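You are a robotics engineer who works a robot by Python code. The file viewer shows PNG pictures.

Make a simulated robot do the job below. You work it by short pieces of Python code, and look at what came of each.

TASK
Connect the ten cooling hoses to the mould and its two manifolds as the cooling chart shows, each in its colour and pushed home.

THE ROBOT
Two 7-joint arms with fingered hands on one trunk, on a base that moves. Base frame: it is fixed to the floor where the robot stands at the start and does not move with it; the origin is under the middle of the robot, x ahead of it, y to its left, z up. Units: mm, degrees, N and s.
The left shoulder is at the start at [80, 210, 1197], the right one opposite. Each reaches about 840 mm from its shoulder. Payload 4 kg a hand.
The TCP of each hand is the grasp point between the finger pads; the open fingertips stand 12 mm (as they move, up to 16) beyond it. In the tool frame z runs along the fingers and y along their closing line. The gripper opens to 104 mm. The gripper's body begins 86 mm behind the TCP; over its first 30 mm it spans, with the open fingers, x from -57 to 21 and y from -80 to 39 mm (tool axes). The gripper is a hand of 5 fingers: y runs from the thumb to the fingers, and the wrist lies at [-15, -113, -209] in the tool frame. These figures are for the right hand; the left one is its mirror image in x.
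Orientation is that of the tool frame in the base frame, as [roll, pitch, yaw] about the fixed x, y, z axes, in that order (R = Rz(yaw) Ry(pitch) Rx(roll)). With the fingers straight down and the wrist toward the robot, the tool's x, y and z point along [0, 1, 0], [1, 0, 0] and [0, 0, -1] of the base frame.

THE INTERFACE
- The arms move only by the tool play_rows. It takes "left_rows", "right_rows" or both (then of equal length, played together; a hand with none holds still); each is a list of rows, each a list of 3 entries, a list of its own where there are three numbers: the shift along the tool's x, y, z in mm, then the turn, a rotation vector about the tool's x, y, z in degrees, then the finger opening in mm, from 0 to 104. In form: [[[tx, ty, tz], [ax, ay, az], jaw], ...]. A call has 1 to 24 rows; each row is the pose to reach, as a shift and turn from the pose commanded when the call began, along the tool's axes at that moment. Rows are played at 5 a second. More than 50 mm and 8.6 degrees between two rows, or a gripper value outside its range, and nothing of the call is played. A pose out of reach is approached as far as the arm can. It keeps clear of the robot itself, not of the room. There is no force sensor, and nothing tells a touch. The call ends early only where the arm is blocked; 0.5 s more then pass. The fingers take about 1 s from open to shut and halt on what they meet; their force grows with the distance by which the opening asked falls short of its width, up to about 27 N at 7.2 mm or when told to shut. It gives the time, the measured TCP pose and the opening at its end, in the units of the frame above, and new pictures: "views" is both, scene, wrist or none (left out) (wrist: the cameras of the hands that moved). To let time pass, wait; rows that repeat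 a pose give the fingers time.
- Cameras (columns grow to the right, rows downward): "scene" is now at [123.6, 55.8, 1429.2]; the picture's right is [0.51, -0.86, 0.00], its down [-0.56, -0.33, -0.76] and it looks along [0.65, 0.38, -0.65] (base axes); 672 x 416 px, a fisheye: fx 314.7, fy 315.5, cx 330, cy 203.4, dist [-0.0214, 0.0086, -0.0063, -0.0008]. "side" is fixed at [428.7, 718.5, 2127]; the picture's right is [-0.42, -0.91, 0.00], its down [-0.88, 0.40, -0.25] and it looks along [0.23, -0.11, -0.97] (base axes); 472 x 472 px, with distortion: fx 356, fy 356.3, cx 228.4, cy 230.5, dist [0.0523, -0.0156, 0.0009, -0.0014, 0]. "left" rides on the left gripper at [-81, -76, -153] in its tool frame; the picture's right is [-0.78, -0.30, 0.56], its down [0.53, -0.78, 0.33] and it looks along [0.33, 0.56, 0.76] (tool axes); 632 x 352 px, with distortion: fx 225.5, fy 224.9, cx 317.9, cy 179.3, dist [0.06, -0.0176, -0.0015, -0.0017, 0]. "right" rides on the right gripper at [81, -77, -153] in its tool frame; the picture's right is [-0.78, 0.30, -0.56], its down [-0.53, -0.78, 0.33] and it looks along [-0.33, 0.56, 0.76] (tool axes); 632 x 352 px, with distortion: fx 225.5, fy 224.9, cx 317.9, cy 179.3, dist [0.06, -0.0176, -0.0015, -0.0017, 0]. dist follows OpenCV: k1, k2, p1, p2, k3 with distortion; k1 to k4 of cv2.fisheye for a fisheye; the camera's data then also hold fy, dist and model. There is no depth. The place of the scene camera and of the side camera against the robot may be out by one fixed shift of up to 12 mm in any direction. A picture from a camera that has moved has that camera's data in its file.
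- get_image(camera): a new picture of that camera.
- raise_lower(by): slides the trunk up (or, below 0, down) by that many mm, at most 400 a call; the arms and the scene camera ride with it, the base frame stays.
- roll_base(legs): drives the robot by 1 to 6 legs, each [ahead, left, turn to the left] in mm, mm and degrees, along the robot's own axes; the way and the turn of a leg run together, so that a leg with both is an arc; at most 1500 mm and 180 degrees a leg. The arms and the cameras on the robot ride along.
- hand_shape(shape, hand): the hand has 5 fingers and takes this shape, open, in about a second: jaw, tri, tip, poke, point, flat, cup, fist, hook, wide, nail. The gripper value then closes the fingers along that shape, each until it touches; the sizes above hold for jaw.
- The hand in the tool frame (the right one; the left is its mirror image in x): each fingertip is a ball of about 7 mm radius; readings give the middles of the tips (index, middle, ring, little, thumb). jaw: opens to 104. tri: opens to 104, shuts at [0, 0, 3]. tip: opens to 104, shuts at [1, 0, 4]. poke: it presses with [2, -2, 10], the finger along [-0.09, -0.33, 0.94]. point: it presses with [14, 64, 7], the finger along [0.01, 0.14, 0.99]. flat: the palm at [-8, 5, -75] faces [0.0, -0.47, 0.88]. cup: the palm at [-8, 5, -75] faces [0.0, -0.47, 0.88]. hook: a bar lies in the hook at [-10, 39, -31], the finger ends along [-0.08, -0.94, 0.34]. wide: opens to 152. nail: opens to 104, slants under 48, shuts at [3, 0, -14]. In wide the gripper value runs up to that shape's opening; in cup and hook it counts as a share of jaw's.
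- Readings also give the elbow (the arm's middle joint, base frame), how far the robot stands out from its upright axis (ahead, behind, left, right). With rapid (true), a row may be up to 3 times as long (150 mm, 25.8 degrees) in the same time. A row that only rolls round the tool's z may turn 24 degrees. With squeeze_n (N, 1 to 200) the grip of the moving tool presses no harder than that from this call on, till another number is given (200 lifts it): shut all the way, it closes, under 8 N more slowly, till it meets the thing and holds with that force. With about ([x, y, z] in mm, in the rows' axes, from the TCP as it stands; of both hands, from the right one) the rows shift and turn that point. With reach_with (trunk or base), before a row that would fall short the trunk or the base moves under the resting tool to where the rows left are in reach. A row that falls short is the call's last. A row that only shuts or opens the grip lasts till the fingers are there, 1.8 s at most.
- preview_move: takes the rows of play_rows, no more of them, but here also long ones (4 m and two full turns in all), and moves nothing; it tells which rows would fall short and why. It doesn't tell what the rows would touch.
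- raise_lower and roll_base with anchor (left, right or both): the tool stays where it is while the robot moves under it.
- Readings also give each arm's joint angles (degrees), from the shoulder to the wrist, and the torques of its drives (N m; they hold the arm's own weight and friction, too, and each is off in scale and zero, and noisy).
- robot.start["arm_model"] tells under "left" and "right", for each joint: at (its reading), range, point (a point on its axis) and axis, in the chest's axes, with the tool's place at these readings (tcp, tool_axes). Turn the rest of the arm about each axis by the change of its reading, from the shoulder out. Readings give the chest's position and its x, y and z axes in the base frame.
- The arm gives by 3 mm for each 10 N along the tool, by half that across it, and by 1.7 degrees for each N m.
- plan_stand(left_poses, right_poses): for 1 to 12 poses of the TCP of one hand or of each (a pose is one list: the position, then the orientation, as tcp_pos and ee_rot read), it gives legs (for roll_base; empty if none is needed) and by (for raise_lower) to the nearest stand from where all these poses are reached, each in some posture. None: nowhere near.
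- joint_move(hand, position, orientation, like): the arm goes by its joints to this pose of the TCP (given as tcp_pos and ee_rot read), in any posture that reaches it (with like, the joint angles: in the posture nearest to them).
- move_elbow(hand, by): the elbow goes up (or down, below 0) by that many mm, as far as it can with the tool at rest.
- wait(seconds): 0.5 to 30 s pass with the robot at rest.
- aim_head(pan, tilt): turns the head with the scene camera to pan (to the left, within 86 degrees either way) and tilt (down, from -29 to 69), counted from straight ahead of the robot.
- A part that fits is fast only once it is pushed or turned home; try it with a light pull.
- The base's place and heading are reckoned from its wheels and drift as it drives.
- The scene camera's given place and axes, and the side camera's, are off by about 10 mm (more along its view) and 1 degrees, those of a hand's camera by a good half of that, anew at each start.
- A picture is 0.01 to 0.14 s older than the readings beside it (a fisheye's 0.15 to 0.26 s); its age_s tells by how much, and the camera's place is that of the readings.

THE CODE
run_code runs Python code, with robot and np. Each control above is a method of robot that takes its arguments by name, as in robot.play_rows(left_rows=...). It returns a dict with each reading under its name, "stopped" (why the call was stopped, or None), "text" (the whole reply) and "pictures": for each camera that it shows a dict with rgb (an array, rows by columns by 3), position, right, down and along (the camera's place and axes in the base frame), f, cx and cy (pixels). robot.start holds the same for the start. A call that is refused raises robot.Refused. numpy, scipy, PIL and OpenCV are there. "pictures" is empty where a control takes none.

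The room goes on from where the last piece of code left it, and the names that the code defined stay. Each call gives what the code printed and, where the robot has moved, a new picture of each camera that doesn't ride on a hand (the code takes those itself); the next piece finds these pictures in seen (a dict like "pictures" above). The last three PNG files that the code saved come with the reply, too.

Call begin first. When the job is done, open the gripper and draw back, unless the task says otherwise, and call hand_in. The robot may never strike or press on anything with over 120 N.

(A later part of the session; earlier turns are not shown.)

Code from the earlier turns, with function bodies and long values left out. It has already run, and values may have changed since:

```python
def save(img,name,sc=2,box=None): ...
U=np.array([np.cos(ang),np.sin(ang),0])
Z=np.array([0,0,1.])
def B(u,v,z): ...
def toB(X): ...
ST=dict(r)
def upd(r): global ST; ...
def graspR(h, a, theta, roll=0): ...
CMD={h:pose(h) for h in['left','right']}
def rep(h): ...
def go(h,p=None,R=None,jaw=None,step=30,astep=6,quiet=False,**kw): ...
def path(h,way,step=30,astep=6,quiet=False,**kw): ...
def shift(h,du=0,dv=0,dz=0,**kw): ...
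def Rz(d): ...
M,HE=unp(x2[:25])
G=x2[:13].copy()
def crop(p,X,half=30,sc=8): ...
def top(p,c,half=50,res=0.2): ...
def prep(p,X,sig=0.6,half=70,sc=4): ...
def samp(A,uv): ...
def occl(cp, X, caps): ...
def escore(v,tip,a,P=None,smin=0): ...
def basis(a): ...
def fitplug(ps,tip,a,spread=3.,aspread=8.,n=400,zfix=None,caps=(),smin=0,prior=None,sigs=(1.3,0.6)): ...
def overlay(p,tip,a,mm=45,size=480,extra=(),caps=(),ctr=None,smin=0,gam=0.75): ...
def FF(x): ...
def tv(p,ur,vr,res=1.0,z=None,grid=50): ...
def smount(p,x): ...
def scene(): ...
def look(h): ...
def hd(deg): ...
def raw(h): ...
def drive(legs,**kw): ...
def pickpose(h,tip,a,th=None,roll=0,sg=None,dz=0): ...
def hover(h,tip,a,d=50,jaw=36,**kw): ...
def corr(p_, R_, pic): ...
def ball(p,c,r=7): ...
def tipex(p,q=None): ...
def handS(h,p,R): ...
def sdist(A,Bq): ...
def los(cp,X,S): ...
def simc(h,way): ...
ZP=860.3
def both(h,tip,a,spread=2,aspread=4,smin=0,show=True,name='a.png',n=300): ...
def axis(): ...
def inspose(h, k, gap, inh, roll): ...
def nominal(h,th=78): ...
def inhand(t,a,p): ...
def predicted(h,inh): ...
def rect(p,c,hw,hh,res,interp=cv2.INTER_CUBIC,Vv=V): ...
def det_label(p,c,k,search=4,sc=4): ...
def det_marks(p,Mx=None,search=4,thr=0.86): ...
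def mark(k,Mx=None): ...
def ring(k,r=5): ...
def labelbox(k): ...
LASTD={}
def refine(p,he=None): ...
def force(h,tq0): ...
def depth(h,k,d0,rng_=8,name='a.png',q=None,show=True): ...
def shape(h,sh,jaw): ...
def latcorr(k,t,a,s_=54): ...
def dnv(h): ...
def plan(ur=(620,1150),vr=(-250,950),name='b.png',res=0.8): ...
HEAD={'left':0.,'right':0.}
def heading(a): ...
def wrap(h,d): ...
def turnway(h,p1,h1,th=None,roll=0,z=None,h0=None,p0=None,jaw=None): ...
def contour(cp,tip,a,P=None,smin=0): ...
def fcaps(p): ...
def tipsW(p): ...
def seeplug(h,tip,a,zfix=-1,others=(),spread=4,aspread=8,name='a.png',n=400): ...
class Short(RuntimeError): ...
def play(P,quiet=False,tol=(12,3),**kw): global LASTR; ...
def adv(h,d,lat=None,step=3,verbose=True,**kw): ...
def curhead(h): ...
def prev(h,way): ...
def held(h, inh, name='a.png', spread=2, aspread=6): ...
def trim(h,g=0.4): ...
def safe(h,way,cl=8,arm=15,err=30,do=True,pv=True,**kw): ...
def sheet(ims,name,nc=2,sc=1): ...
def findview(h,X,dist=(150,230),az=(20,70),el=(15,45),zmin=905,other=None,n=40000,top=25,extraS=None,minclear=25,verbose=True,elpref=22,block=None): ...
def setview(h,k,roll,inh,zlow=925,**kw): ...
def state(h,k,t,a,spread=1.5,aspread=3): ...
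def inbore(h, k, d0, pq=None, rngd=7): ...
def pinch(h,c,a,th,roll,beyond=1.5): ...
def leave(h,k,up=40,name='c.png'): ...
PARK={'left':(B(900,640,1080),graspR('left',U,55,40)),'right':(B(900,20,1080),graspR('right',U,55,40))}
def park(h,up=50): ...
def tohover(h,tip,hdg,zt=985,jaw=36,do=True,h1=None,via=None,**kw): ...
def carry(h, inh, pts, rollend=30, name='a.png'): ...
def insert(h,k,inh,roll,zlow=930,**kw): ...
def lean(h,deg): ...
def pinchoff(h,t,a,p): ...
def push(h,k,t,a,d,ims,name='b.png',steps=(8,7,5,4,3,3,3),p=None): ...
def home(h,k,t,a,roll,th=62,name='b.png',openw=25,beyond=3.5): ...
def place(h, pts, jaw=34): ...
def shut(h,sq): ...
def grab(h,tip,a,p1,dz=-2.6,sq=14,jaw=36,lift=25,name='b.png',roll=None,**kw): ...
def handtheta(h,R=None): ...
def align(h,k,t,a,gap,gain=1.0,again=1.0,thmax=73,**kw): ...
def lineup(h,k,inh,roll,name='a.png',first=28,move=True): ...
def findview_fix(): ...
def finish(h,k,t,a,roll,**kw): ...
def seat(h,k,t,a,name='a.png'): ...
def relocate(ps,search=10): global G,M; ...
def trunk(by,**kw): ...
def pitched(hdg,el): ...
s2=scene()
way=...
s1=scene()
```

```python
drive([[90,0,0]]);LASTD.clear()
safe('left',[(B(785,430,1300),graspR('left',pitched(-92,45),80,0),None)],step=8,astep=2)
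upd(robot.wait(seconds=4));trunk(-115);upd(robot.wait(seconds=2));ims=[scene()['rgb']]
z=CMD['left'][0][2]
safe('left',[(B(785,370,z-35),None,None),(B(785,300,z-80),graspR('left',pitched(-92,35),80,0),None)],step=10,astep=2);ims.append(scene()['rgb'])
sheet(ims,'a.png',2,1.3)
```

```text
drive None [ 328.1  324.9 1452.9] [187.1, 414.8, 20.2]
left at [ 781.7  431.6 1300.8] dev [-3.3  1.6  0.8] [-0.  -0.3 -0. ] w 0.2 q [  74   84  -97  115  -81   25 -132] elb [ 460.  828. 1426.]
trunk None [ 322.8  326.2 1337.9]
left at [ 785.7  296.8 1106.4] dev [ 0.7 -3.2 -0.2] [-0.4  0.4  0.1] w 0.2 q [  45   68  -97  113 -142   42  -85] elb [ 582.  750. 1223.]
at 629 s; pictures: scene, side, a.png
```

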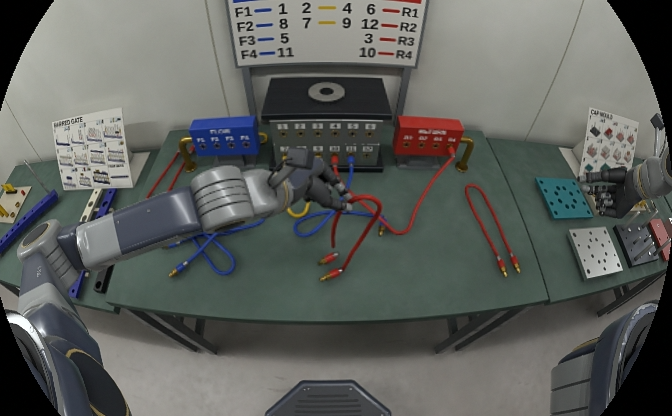

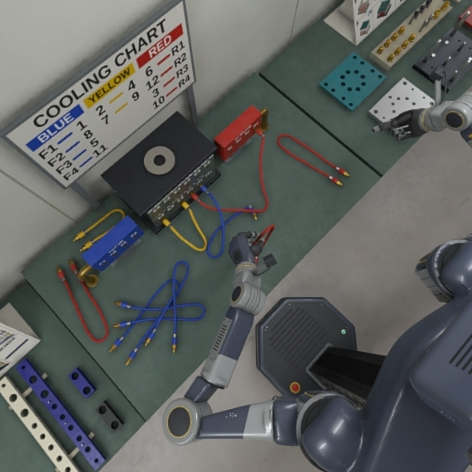

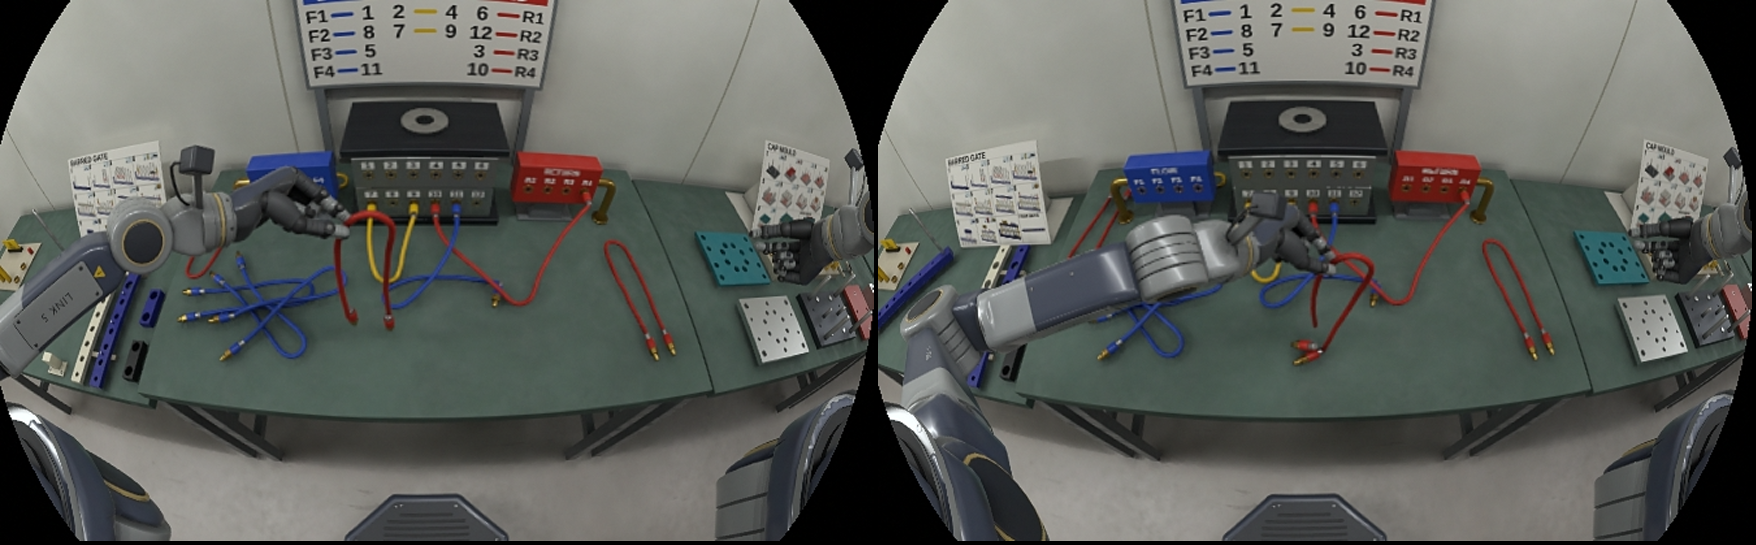

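```python
trunk(-90,anchor='left')
safe('left',[(B(790,210,1020),graspR('left',pitched(-88,25),80,0),None),(B(790,150,950),graspR('left',pitched(-85,10),80,0),None)],step=10,astep=2);ims=[scene()['rgb']]
safe('left',[(B(790,110,885),graspR('left',pitched(-85,0),80,0),None)],step=10,astep=2,cl=2);ims.append(scene()['rgb'])
sheet(ims,'a.png',2,1.3)
```

```text
trunk None [ 323.1  324.9 1248.7]
left at [790.6 150.3 947.5] dev [ 0.6  0.3 -2.5] [-0.   0.2  0.1] w 0.2 q [  -6   75  -96   83 -145   72  -68] elb [ 688.  527. 1172.]
left at [789.  109.5 885.2] dev [-1.  -0.5  0.2] [0.2 0.  0.1] w 0.2 q [ -23   73  -98   61 -142   72  -73] elb [ 671.  444. 1161.]
at 642 s; pictures: scene, side, a.png
```

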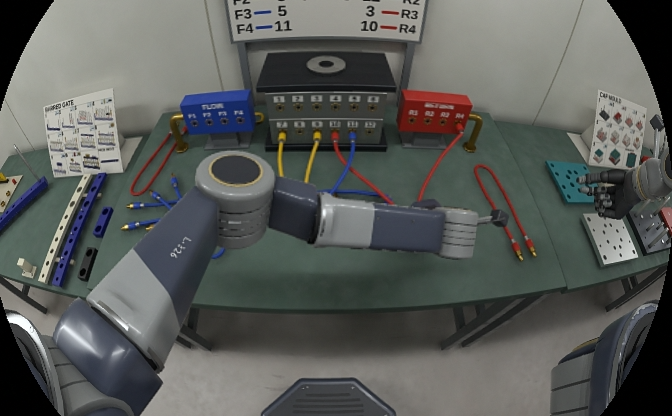

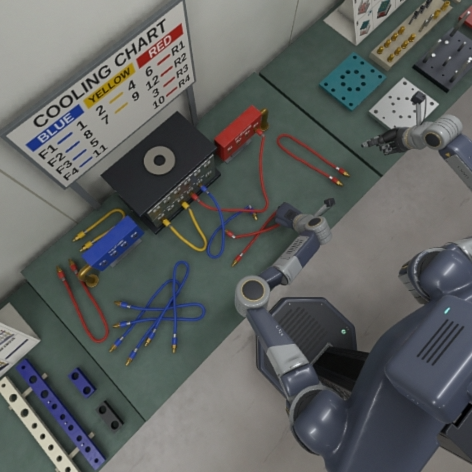

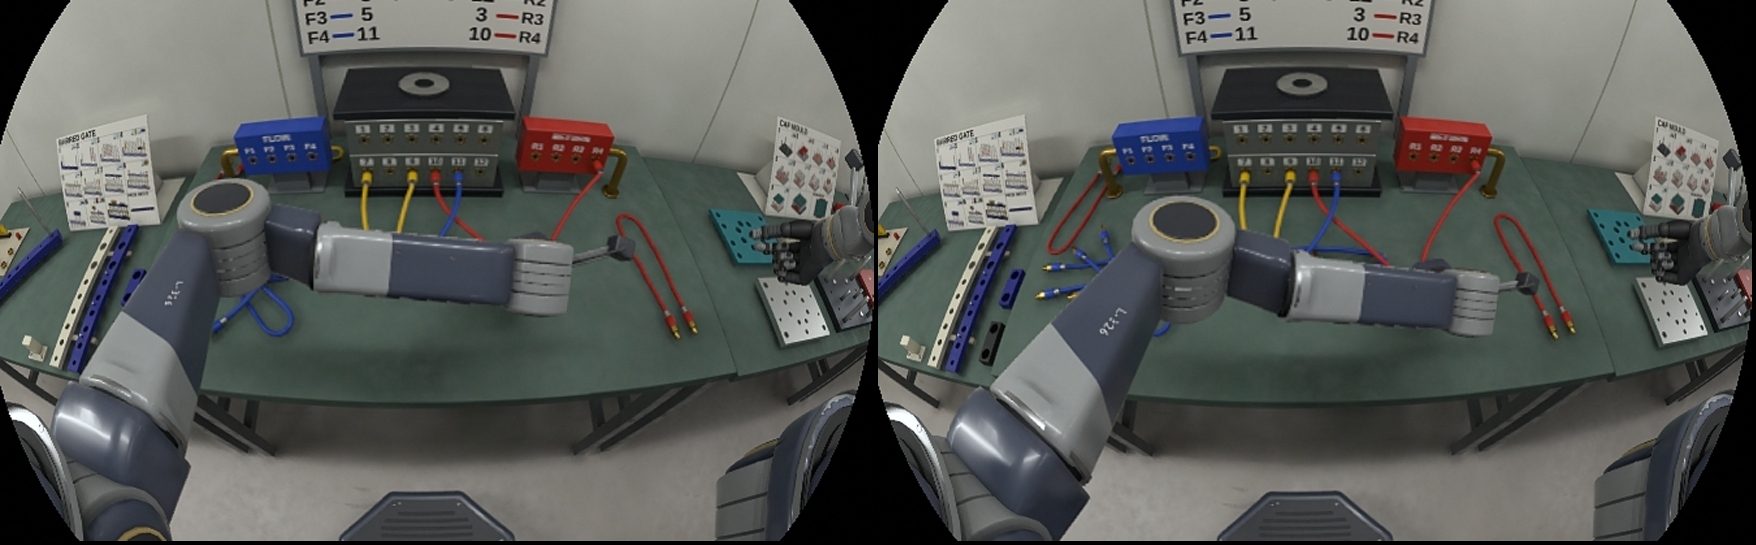

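```python
go('left',B(790,110,866),step=8,quiet=True);go('left',jaw=30,quiet=True);shift('left',dz=70,quiet=True)
safe('left',[(B(800,300,1000),graspR('left',hd(-40),60,15),None),(B(800,520,1050),graspR('left',U,45,35),None)],quiet=True);HEAD['left']=0
safe('right',[(B(780,100,1050),graspR('right',U,45,35),None)],quiet=True);HEAD['right']=0
drive([[145,0,0]]);LASTD.clear()
ps=[raw('left'),raw('right')]
safe('left',[(*PARK['left'],None)],quiet=True);safe('right',[(*PARK['right'],None)],quiet=True)
ps+=[raw('left'),raw('right')];relocate(ps);print(toB(M['7']),G[3])
sc_=plan(name='a.png');save(ps[1]['rgb'],'b.png',1.5)
```

```text
drive None [ 472.5  326.1 1249.6] [332.6, 469.8, 20.2]
relocate [4.0, 1.78, -0.04, -0.1] [17, 15, 13, 13] 0.57
[1098.   445.5  916.2] -0.0897288812322806
at 658 s; pictures: scene, side, a.png, b.png
```

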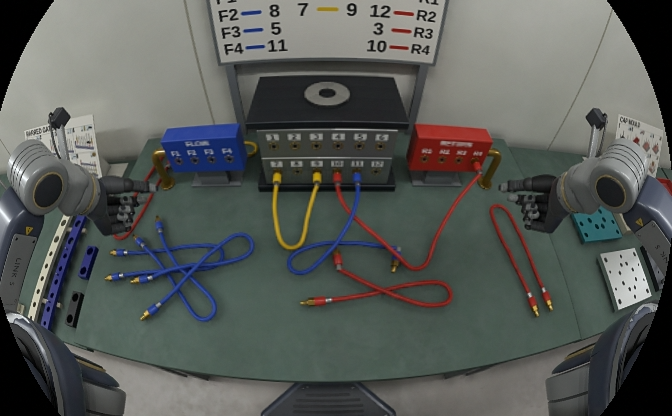

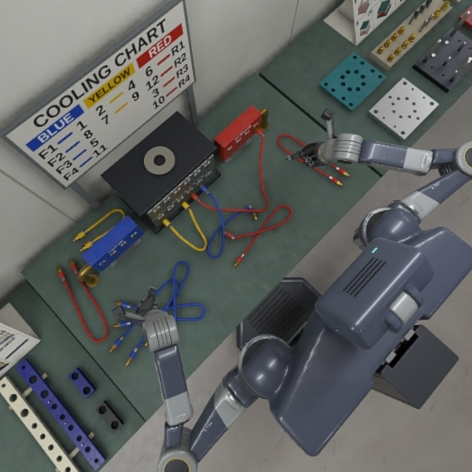

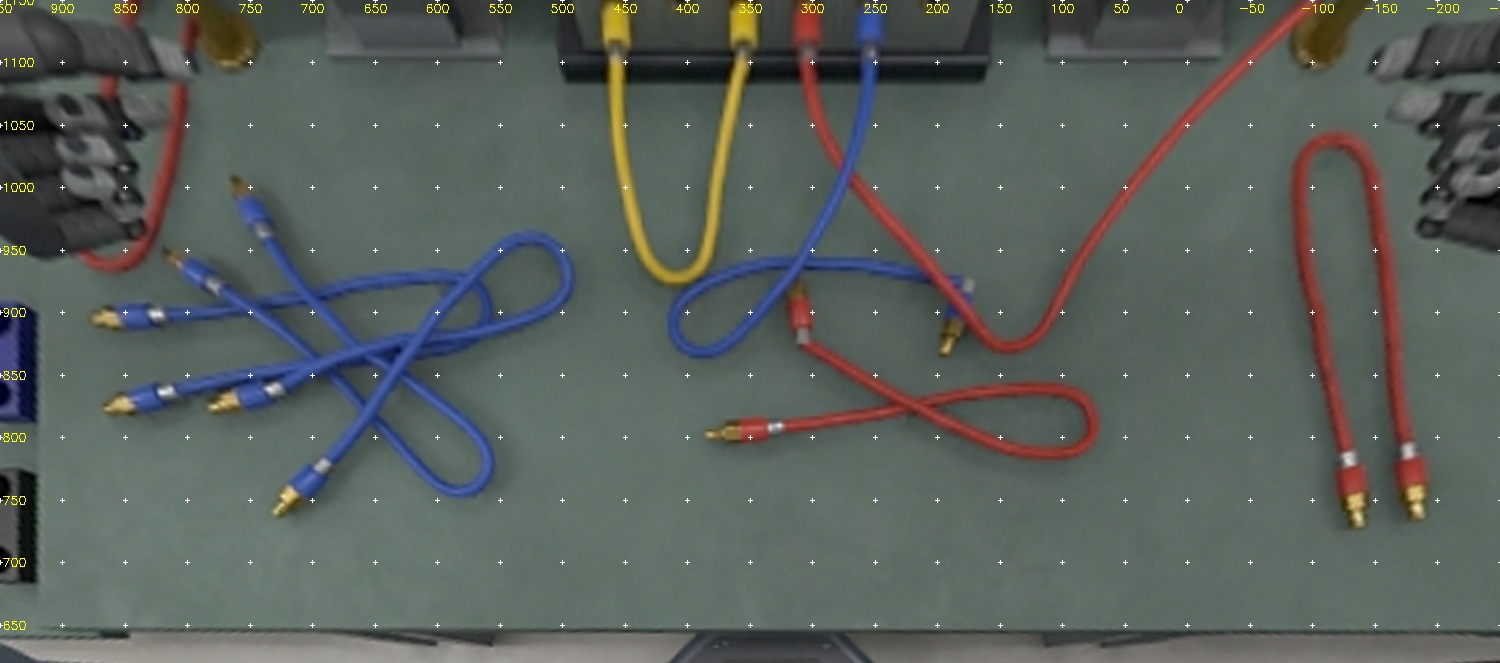

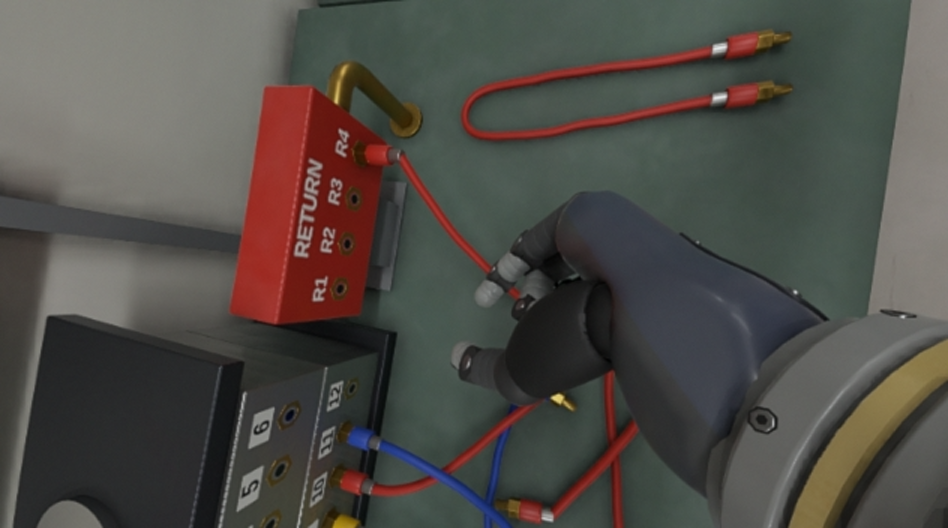

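```python
way=[(B(900,120,1000),graspR('right',hd(0),70,10),24)]+turnway('right',B(915,235,935),90,th=80,p0=B(900,120,1000),h0=0,jaw=24)
safe('right',way);HEAD['right']=90
pa=look('right');shift('right',du=-45,quiet=True);pb=look('right')
sheet([tv(z,(840,1010),(150,340),0.3,z=857,grid=20) for z in(pa,pb)],'a.png',2);sheet([pa['rgb'],pb['rgb']],'b.png',2);print(pa['d'],pb['d'])
```

```text
right at [915.3 234.5 933.9] dev [ 0.3 -0.5 -1.1] [-0.2  0.3  0.3] w 26.9 q [  33  102 -127  116 -146   48  -62] elb [ 786.  -56. 1324.]
[ 0.9  1.3 -0.3 -0.1  0.3  0.2] [ 2.3  1.5 -0.6  0.1  0.1  0. ]
at 664 s; pictures: scene, side, a.png, b.png
```

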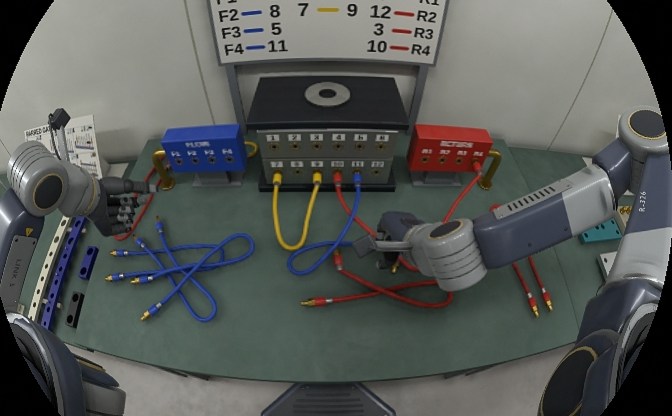

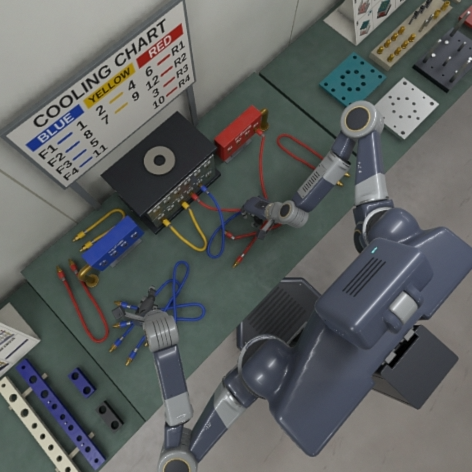

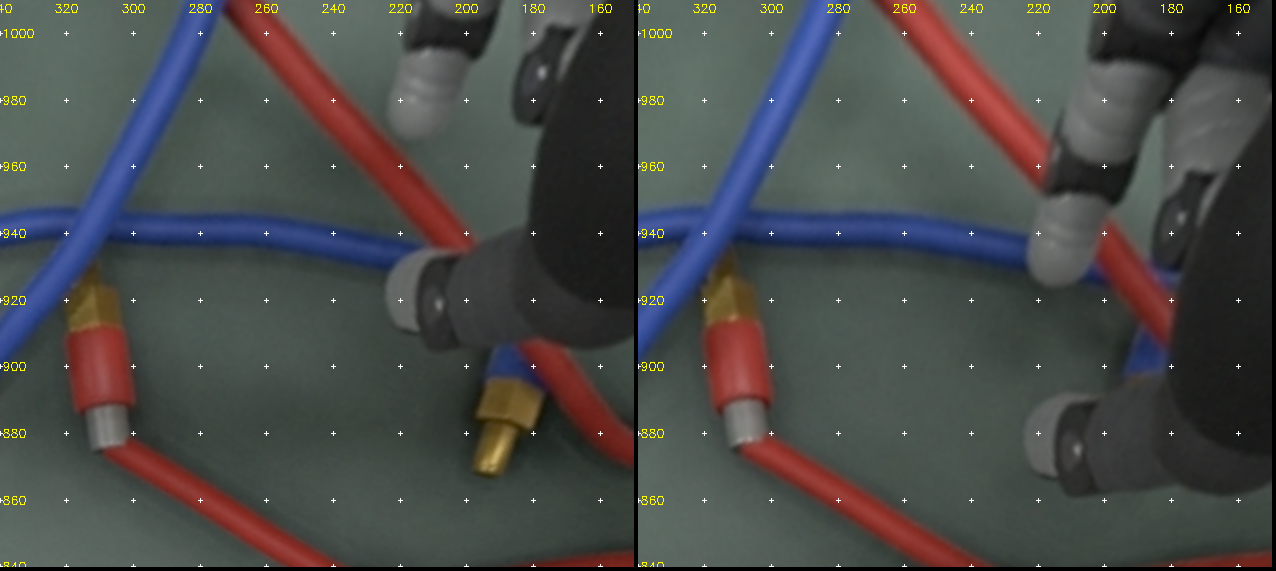

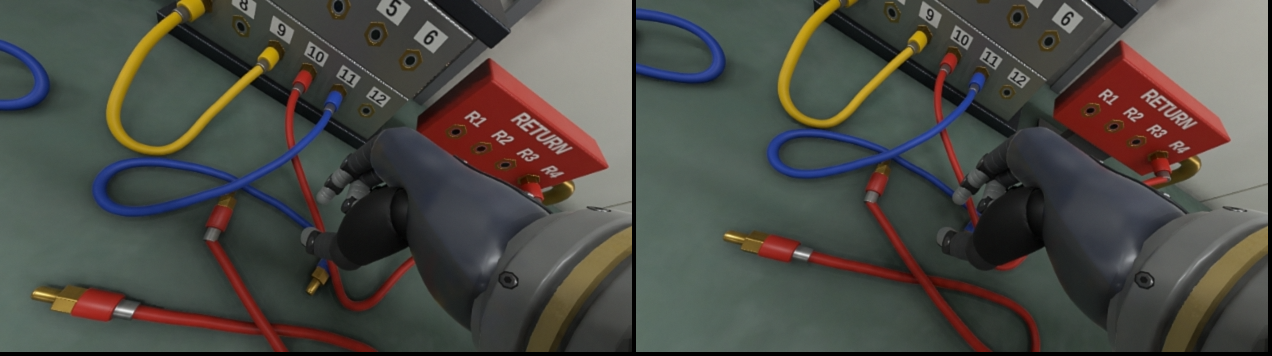

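```python
pp,R=corr(*pinch('right',B(941,263,857),hd(85),88,0,beyond=0.5),pa)
safe('right',[(pp+Z*50,R,24)],quiet=True);go('right',pp,R,step=9);HEAD['right']=85
shut('right',7);print(ST['right_gripper_width'],ST['right_fingertips'][0],ST['right_fingertips'][4])
shift('right',dz=8,step=4,quiet=True);print(ST['right_fingertips'][0],ST['right_fingertips'][4])
ims=[look('right')['rgb']]
safe('right',[(B(925,290,880),graspR('right',hd(85),85,0),None),(B(870,320,905),graspR('right',hd(70),80,0),None)],step=8,astep=3,cl=2);HEAD['right']=70
ims.append(look('right')['rgb']);print(ST['right_fingertips'][0],ST['right_fingertips'][4]);sheet(ims,'a.png',2)
```

```text
right at [945.7 261.3 861.8] dev [ 3.5 -0.4  1.5] [ 0.  -0.4  0.1] w 22.3 q [  17   89 -130  100 -145   59  -60] elb [ 832.   17. 1258.]
0.0 [1.2, 6.9, 4.9] [0.9, -12.3, 3.9]
[1.2, 6.9, 4.9] [0.9, -12.3, 3.9]
right at [871.8 320.7 906.8] dev [1.8 0.7 1.8] [-0.2  0.2  0. ] w 0.0 q [   8   86 -120  111 -140   83  -39] elb [ 845.   59. 1239.]
[1.2, 6.9, 4.9] [-0.9, -10.8, 3.7]
at 674 s; pictures: scene, side, a.png
```

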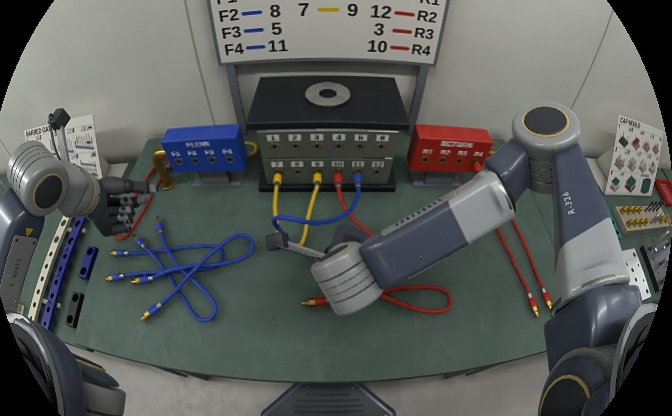

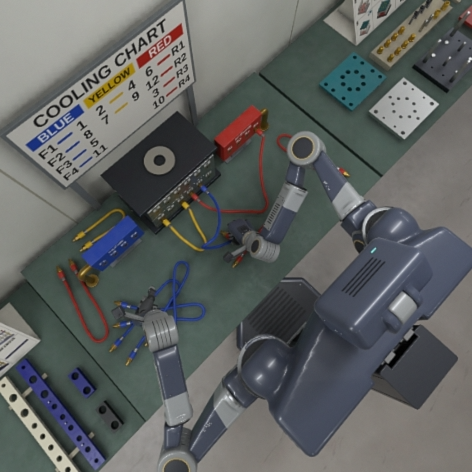

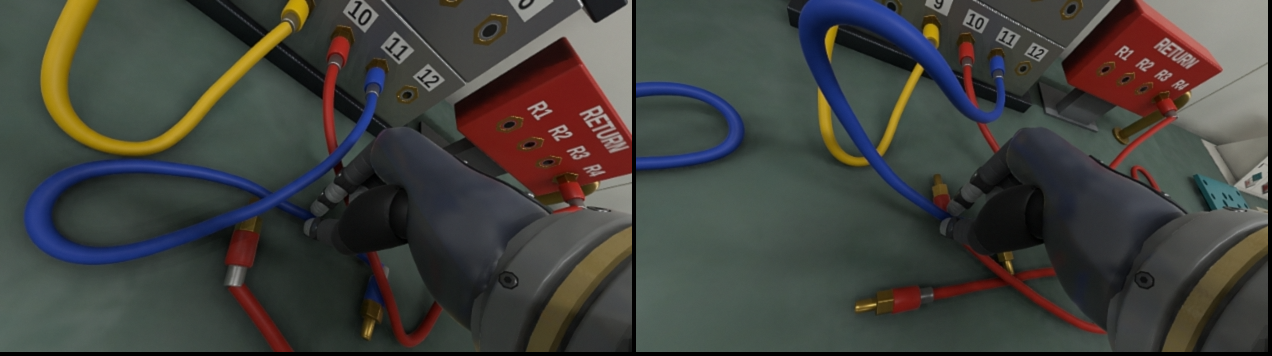

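```python
way=[(B(850,330,960),graspR('right',hd(60),75,0),None),(B(850,390,965),graspR('right',hd(20),70,0),None),(B(855,440,950),graspR('right',hd(-10),70,0),None)]
safe('right',way,step=10,astep=3);HEAD['right']=-10;upd(robot.wait(seconds=1))
sheet([look('right')['rgb'],look('left')['rgb']],'a.png',2);print(ST['right_fingertips'][0],ST['right_fingertips'][4])
```

```text
right at [854.6 440.3 948. ] dev [-0.4  0.3 -2. ] [ 0.1  0.2 -0.1] w 0.0 q [ -37   89 -115   54  -86  109   15] elb [ 801.  284. 1251.]
[1.2, 6.9, 4.9] [-1.1, -11.2, 3.8]
at 682 s; pictures: scene, side, a.png
```

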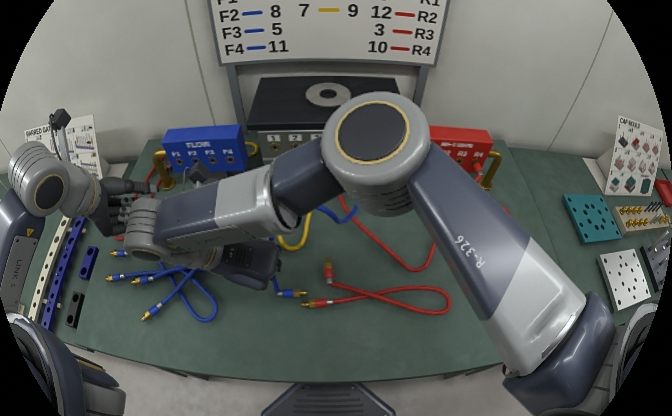

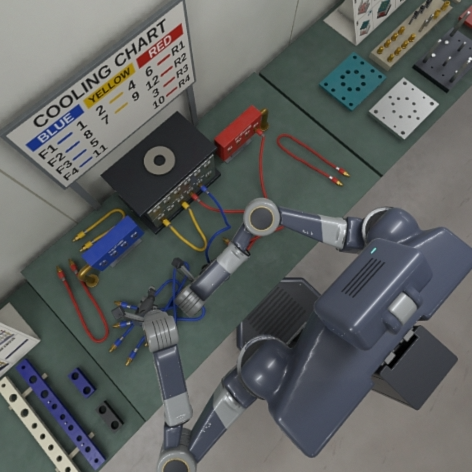

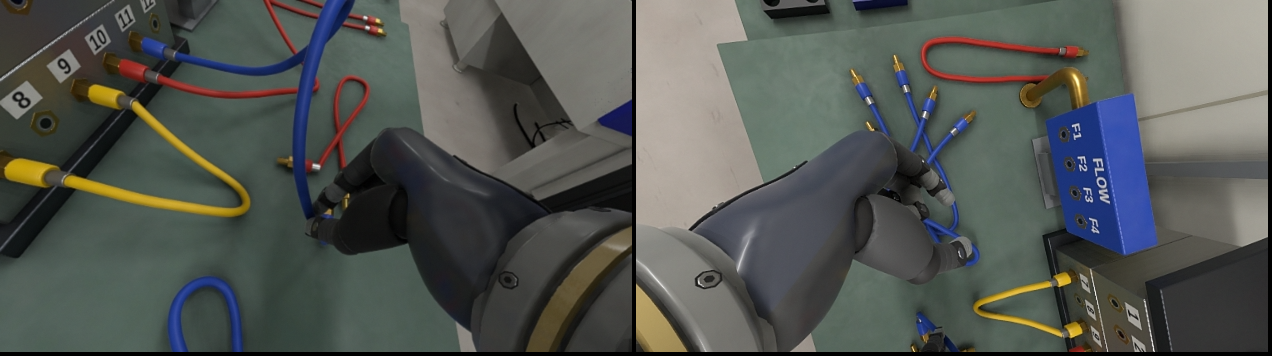

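```python
safe('right',[(B(840,470,915),graspR('right',hd(0),66,10),None),(B(825,490,880),graspR('right',hd(0),62,15),None)],step=8,astep=2,cl=2)
go('right',jaw=14,quiet=True);go('right',jaw=30,quiet=True);upd(robot.wait(seconds=1));ims=[look('right')['rgb']]
safe('right',[(B(790,490,960),None,None),(B(760,400,1060),graspR('right',U,55,35),None),(*PARK['right'],None)],quiet=True);HEAD['right']=0
upd(robot.wait(seconds=3));sc_=plan(name='a.png');sheet(ims,'b.png',1)
```

```text
right at [825.  489.3 880.2] dev [ 0.  -0.7  0.2] [ 0.2 -0.1  0.1] w 0.0 q [ -40   84 -119   63  -99   91   30] elb [ 788.  299. 1229.]
at 697 s; pictures: scene, side, a.png, b.png
```

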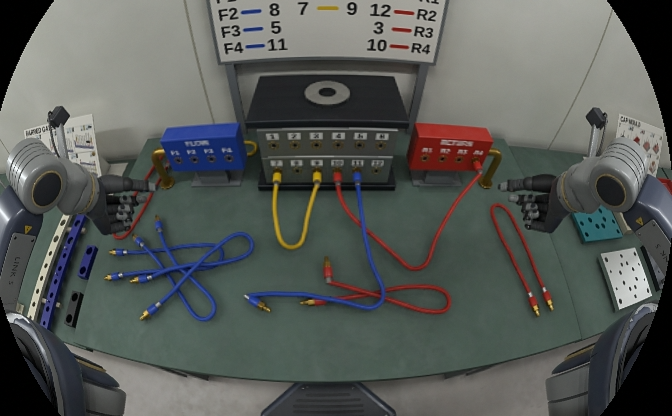

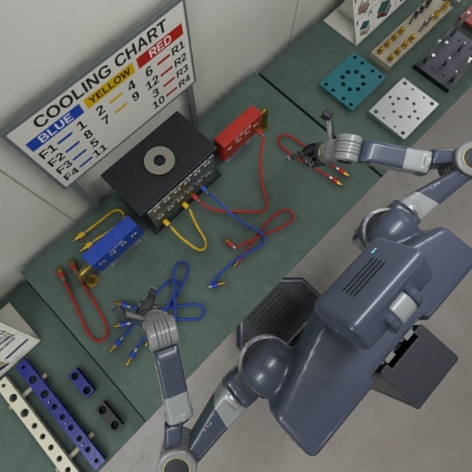

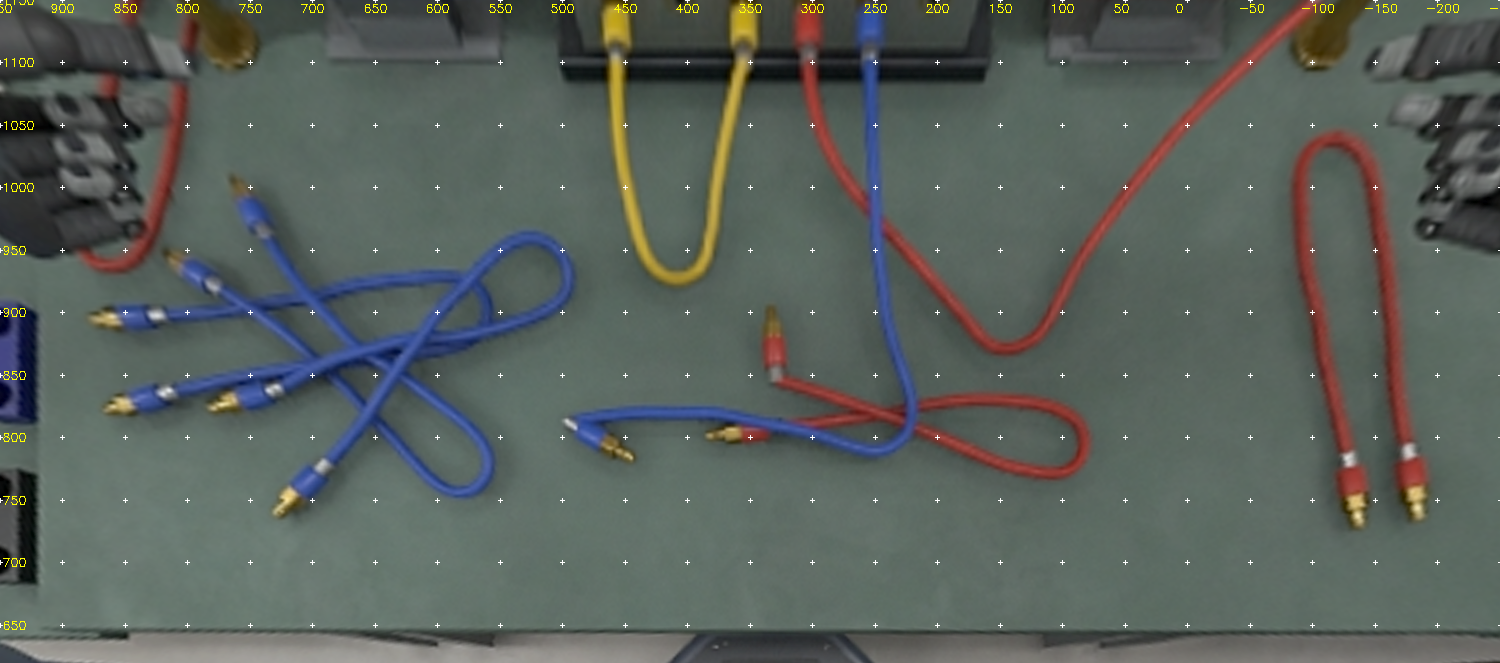

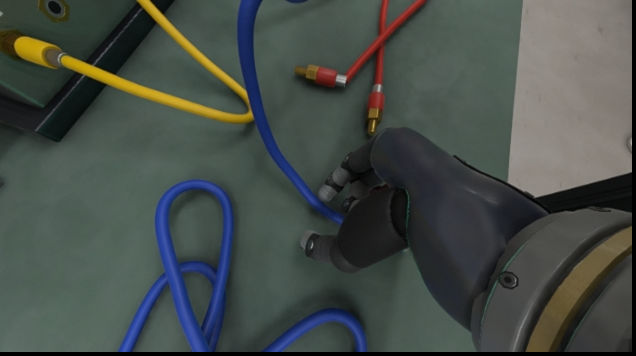

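```python
tohover('right',B(783,443,ZP),-122,via=(880,200,1000),zt=965,th=84,sg=9,jaw=28)
tip,a,p1=seeplug('right',B(783,443,ZP),hd(-122))
```

```text
right at [798.7 425.  905.5] dev [ 0.8 -0.4 -0.1] [-0.3  0.1 -0.2] w 29.1 q [  -5   86 -114   68  -44   67   90] elb [ 853.  128. 1238.]
plug tip [787.2 442.6 860.3] heading -122.1 pitch 0.0 score 25.0 marks 0 [ 0.3 -0.  -0.  -0.1 -0.  -0.1]
at 704 s; pictures: scene, side, a.png
```

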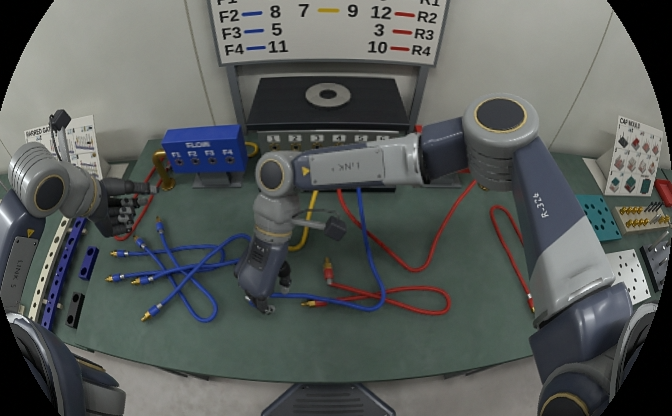

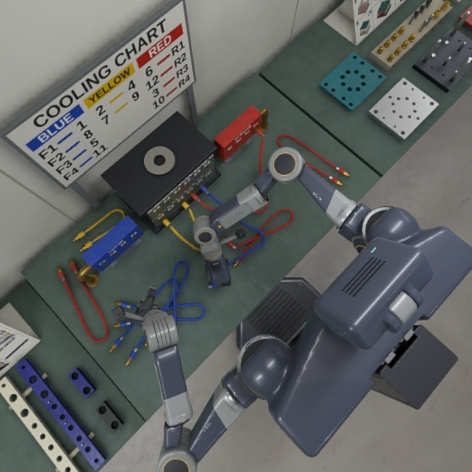

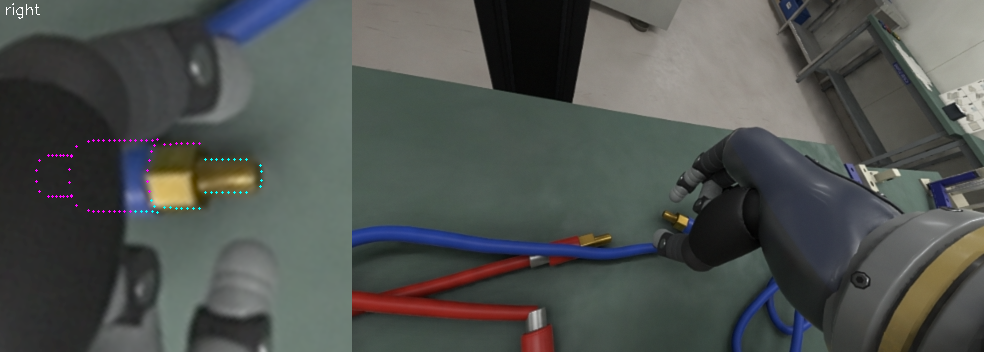

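```python
pp,R=corr(*pinch('right',tip-a*6.5,a,84,0,beyond=1.5),p1);pp=pp-R[:,1]*0.5
path('right',[(pp+Z*26,R,19)],quiet=True,step=15);go('right',pp,R,step=8,quiet=True);shut('right',6);print(ST['right_fingertips'][0],ST['right_fingertips'][4])
c=tip-a*60;pp=pp+Z*3;way=[(pp,R,None)]+[(c+Rz(-t_)@(pp-c),Rz(-t_)@R,None) for t_ in(15,30,45,60,72)]
safe('right',way,step=8,astep=4,cl=-1,quiet=True);HEAD['right']=-194
go('right',jaw=22,quiet=True);shift('right',dz=45,quiet=True);p=look('right');save(p['rgb'],'b.png',1)
safe('right',turnway('right',B(860,200,990),-20)+[(*PARK['right'],None)],quiet=True);HEAD['right']=0
sc_=plan((650,1000),(150,800),name='a.png',res=0.7)
```

```text
[1.0, 9.9, 4.2] [0.1, -9.1, 3.5]
check {'clear': (50.5, 'table', 0), 'err': 0.1, 'marg': 4, 'q': [90, 117, -97, 124, -91, 49, -28], 'arm': 142} right hand would fall short: row 22 (row 22: the arm would meet the robot's body; short by 52.0 mm and 14.0 degrees; another posture of the arm reaches the last pose; with reach_with the robot looks for a place from which the rows are in reach)
Traceback (most recent call last):
  File "code103", line 7, in <module>
    safe('right',turnway('right',B(860,200,990),-20)+[(*PARK['right'],None)],quiet=True);HEAD['right']=0
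    ~~~~^^^^^^^^^^^^^^^^^^^^^^^^^^^^^^^^^^^^^^^^^^^^^^^^^^^^^^^^^^^^^^^^^^^^^^^^^^^^^^^^
  File "code64", line 8, in safe
    if do: raise RuntimeError('path not safe')
           ^^^^^^^^^^^^^^^^^^^^^^^^^^^^^^^^^^^
RuntimeError: path not safe
at 715 s; pictures: scene, side, b.png
```

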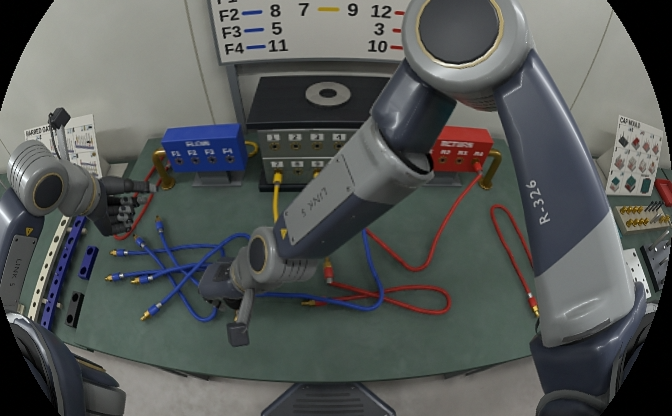

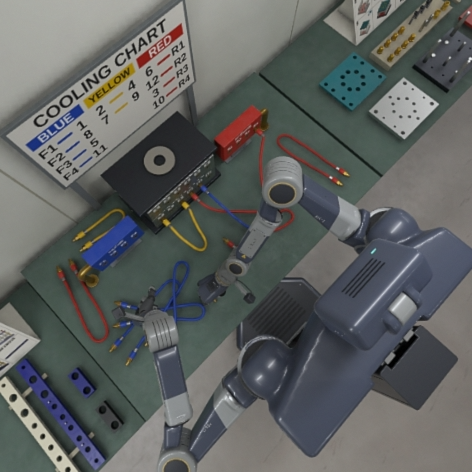

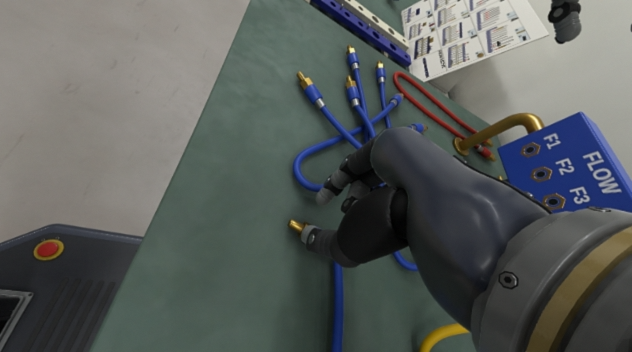

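```python
rep('right')
safe('right',turnway('right',B(880,220,990),-20));HEAD['right']=-20
def elbow(h,z):
    by=z-ST[h+'_elbow'][2]
    if abs(by)>15: upd(robot.move_elbow(hand=h,by=float(by)));rep(h)
elbow('right',1270)
safe('right',[(*PARK['right'],None)]);HEAD['right']=0
sc_=plan((650,1000),(150,800),name='a.png',res=0.7)
```

```text
right at [769.9 508.7 908.6] dev [ 1.5  0.  -2. ] [-0.2 -0.3  0.1] w 22.3 q [ -25  110 -147   95   14   -7  122] elb [ 807.  227. 1368.]
right at [880.5 220.1 989.3] dev [ 0.5  0.1 -0.7] [0.1 0.2 0.3] w 22.3 q [  -8  109 -130   98  -81   96   36] elb [ 828.  143. 1358.]
right at [880.9 220.3 989.3] dev [ 0.7  0.3 -0.4] [ 0.1 -0.2  0. ] w 22.3 q [   1   94 -111   98  -97  115   36] elb [ 849.   94. 1271.]
check {'clear': (140.3, 'table', 0), 'err': 0.2, 'marg': 7, 'q': [91, 104, -89, 124, -96, 62, -30], 'arm': 297} right hand would fall short: row 4 (row 4: the arm would meet the robot's body; short by 8.0 mm and 2.0 degrees; another posture of the arm reaches the last pose; with reach_with the robot looks for a place from which the rows are in reach)
Traceback (most recent call last):
  File "code104", line 8, in <module>
    safe('right',[(*PARK['right'],None)]);HEAD['right']=0
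    ~~~~^^^^^^^^^^^^^^^^^^^^^^^^^^^^^^^^^
  File "code64", line 8, in safe
    if do: raise RuntimeError('path not safe')
           ^^^^^^^^^^^^^^^^^^^^^^^^^^^^^^^^^^^
RuntimeError: path not safe
at 724 s; pictures: scene, side
```

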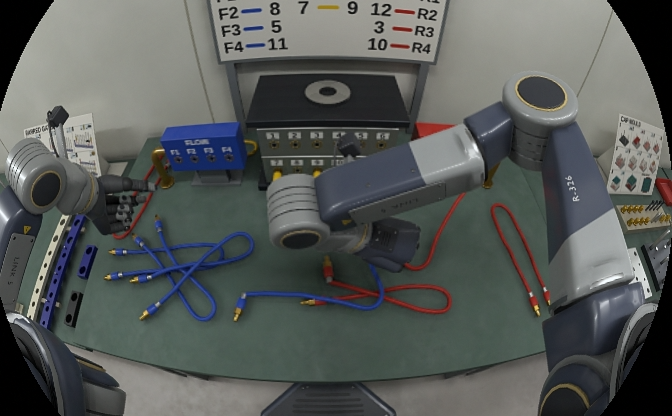

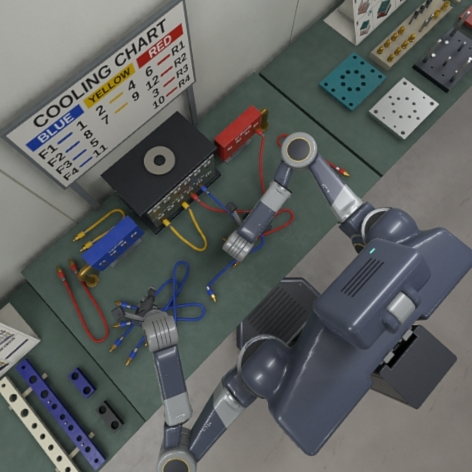

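```python
def tryways(h,ways,**kw):
    for way in ways:
        c=simc(h,way);tx=prev(h,way)
        if c['clear'][0]>=kw.get('cl',8) and c['arm']>=15 and 'every row' in tx: return safe(h,way,pv=False,err=1e3,**kw)
        print('  no:',c['clear'],c['arm'],tx[:150])
    raise RuntimeError('no way')
def park(h,up=50):
    p0=CMD[h][0];m=1 if h=='left' else -1;Rr=graspR(h,U,58,40)
    tryways(h,[[(p0+B(-20,0,up),None,None),(*PARK[h],None)],[(p0+B(-10,0,up),Rr,None),(*PARK[h],None)],[(p0+B(0,0,up),Rr,None),(B(940,325+m*200,1020),Rr,None),(*PARK[h],None)]],step=40,astep=7,quiet=True);HEAD[h]=0
tryways('right',[[(B(930,200,985),graspR('right',U,58,40),None),(*PARK['right'],None)]]);HEAD['right']=0
sc_=plan((650,1000),(150,800),name='a.png',res=0.7)
```

```text
right at [ 900.3   18.2 1078.8] dev [ 0.3 -1.8 -1.2] [0.  0.1 0.2] w 22.3 q [ 91 104 -90 124 -97  61 -30] elb [ 525. -177. 1323.]
at 727 s; pictures: scene, side, a.png
```

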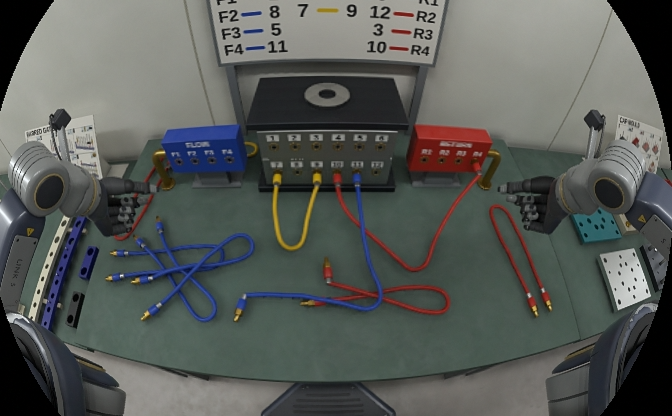

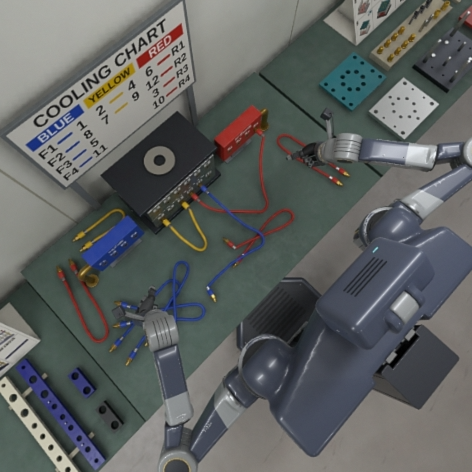

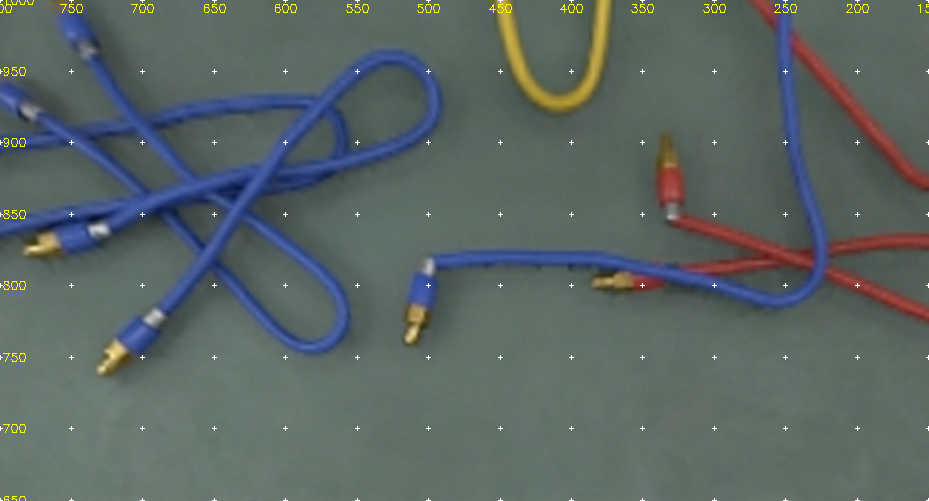

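```python
SG=41
tohover('left',B(760,513,ZP),167,via=(920,600,985),zt=965)
tip,a,p1=seeplug('left',B(760,513,ZP),hd(167))
INH=grab('left',tip,a,p1)
INH=carry('left',INH,[(810,505,940,160),(880,520,965,80),(985,560,975,0)],35,'c.png')
```

```text
left at [809.2 523.3 908.9] dev [-0.2  0.1  0.4] [ 0.   0.2 -0.4] w 36.0 q [  44   87 -123   77  -39   79  102] elb [ 750.  758. 1243.]
plug tip [761.7 512.  860.3] heading 167.8 pitch 0.0 score 57.8 marks 0 [-0.1  0.   0.1 -0.   0.1 -0.1]
width 11.7 9.5 dev [-0.2 -1.7  0.9] [[-0.5, 10.6, 5.2], [-3.6, -16.3, 3.7]]
held c [-5.6 -3.   4.7] theta 58.8 yaw 3.3 sc 43 w 9.5
left at [985.3 558.  976.5] dev [ 0.3 -2.   1.5] [-0.1 -0.3 -0.1] w 10.4 q [  55   99 -112  109 -116   58   -6] elb [ 702.  788. 1303.]
held c [-4.3 -2.8  5.2] theta 56.9 yaw -1.5 sc 44 w 10.4
at 753 s; pictures: scene, side, a.png, b.png, c.png
```

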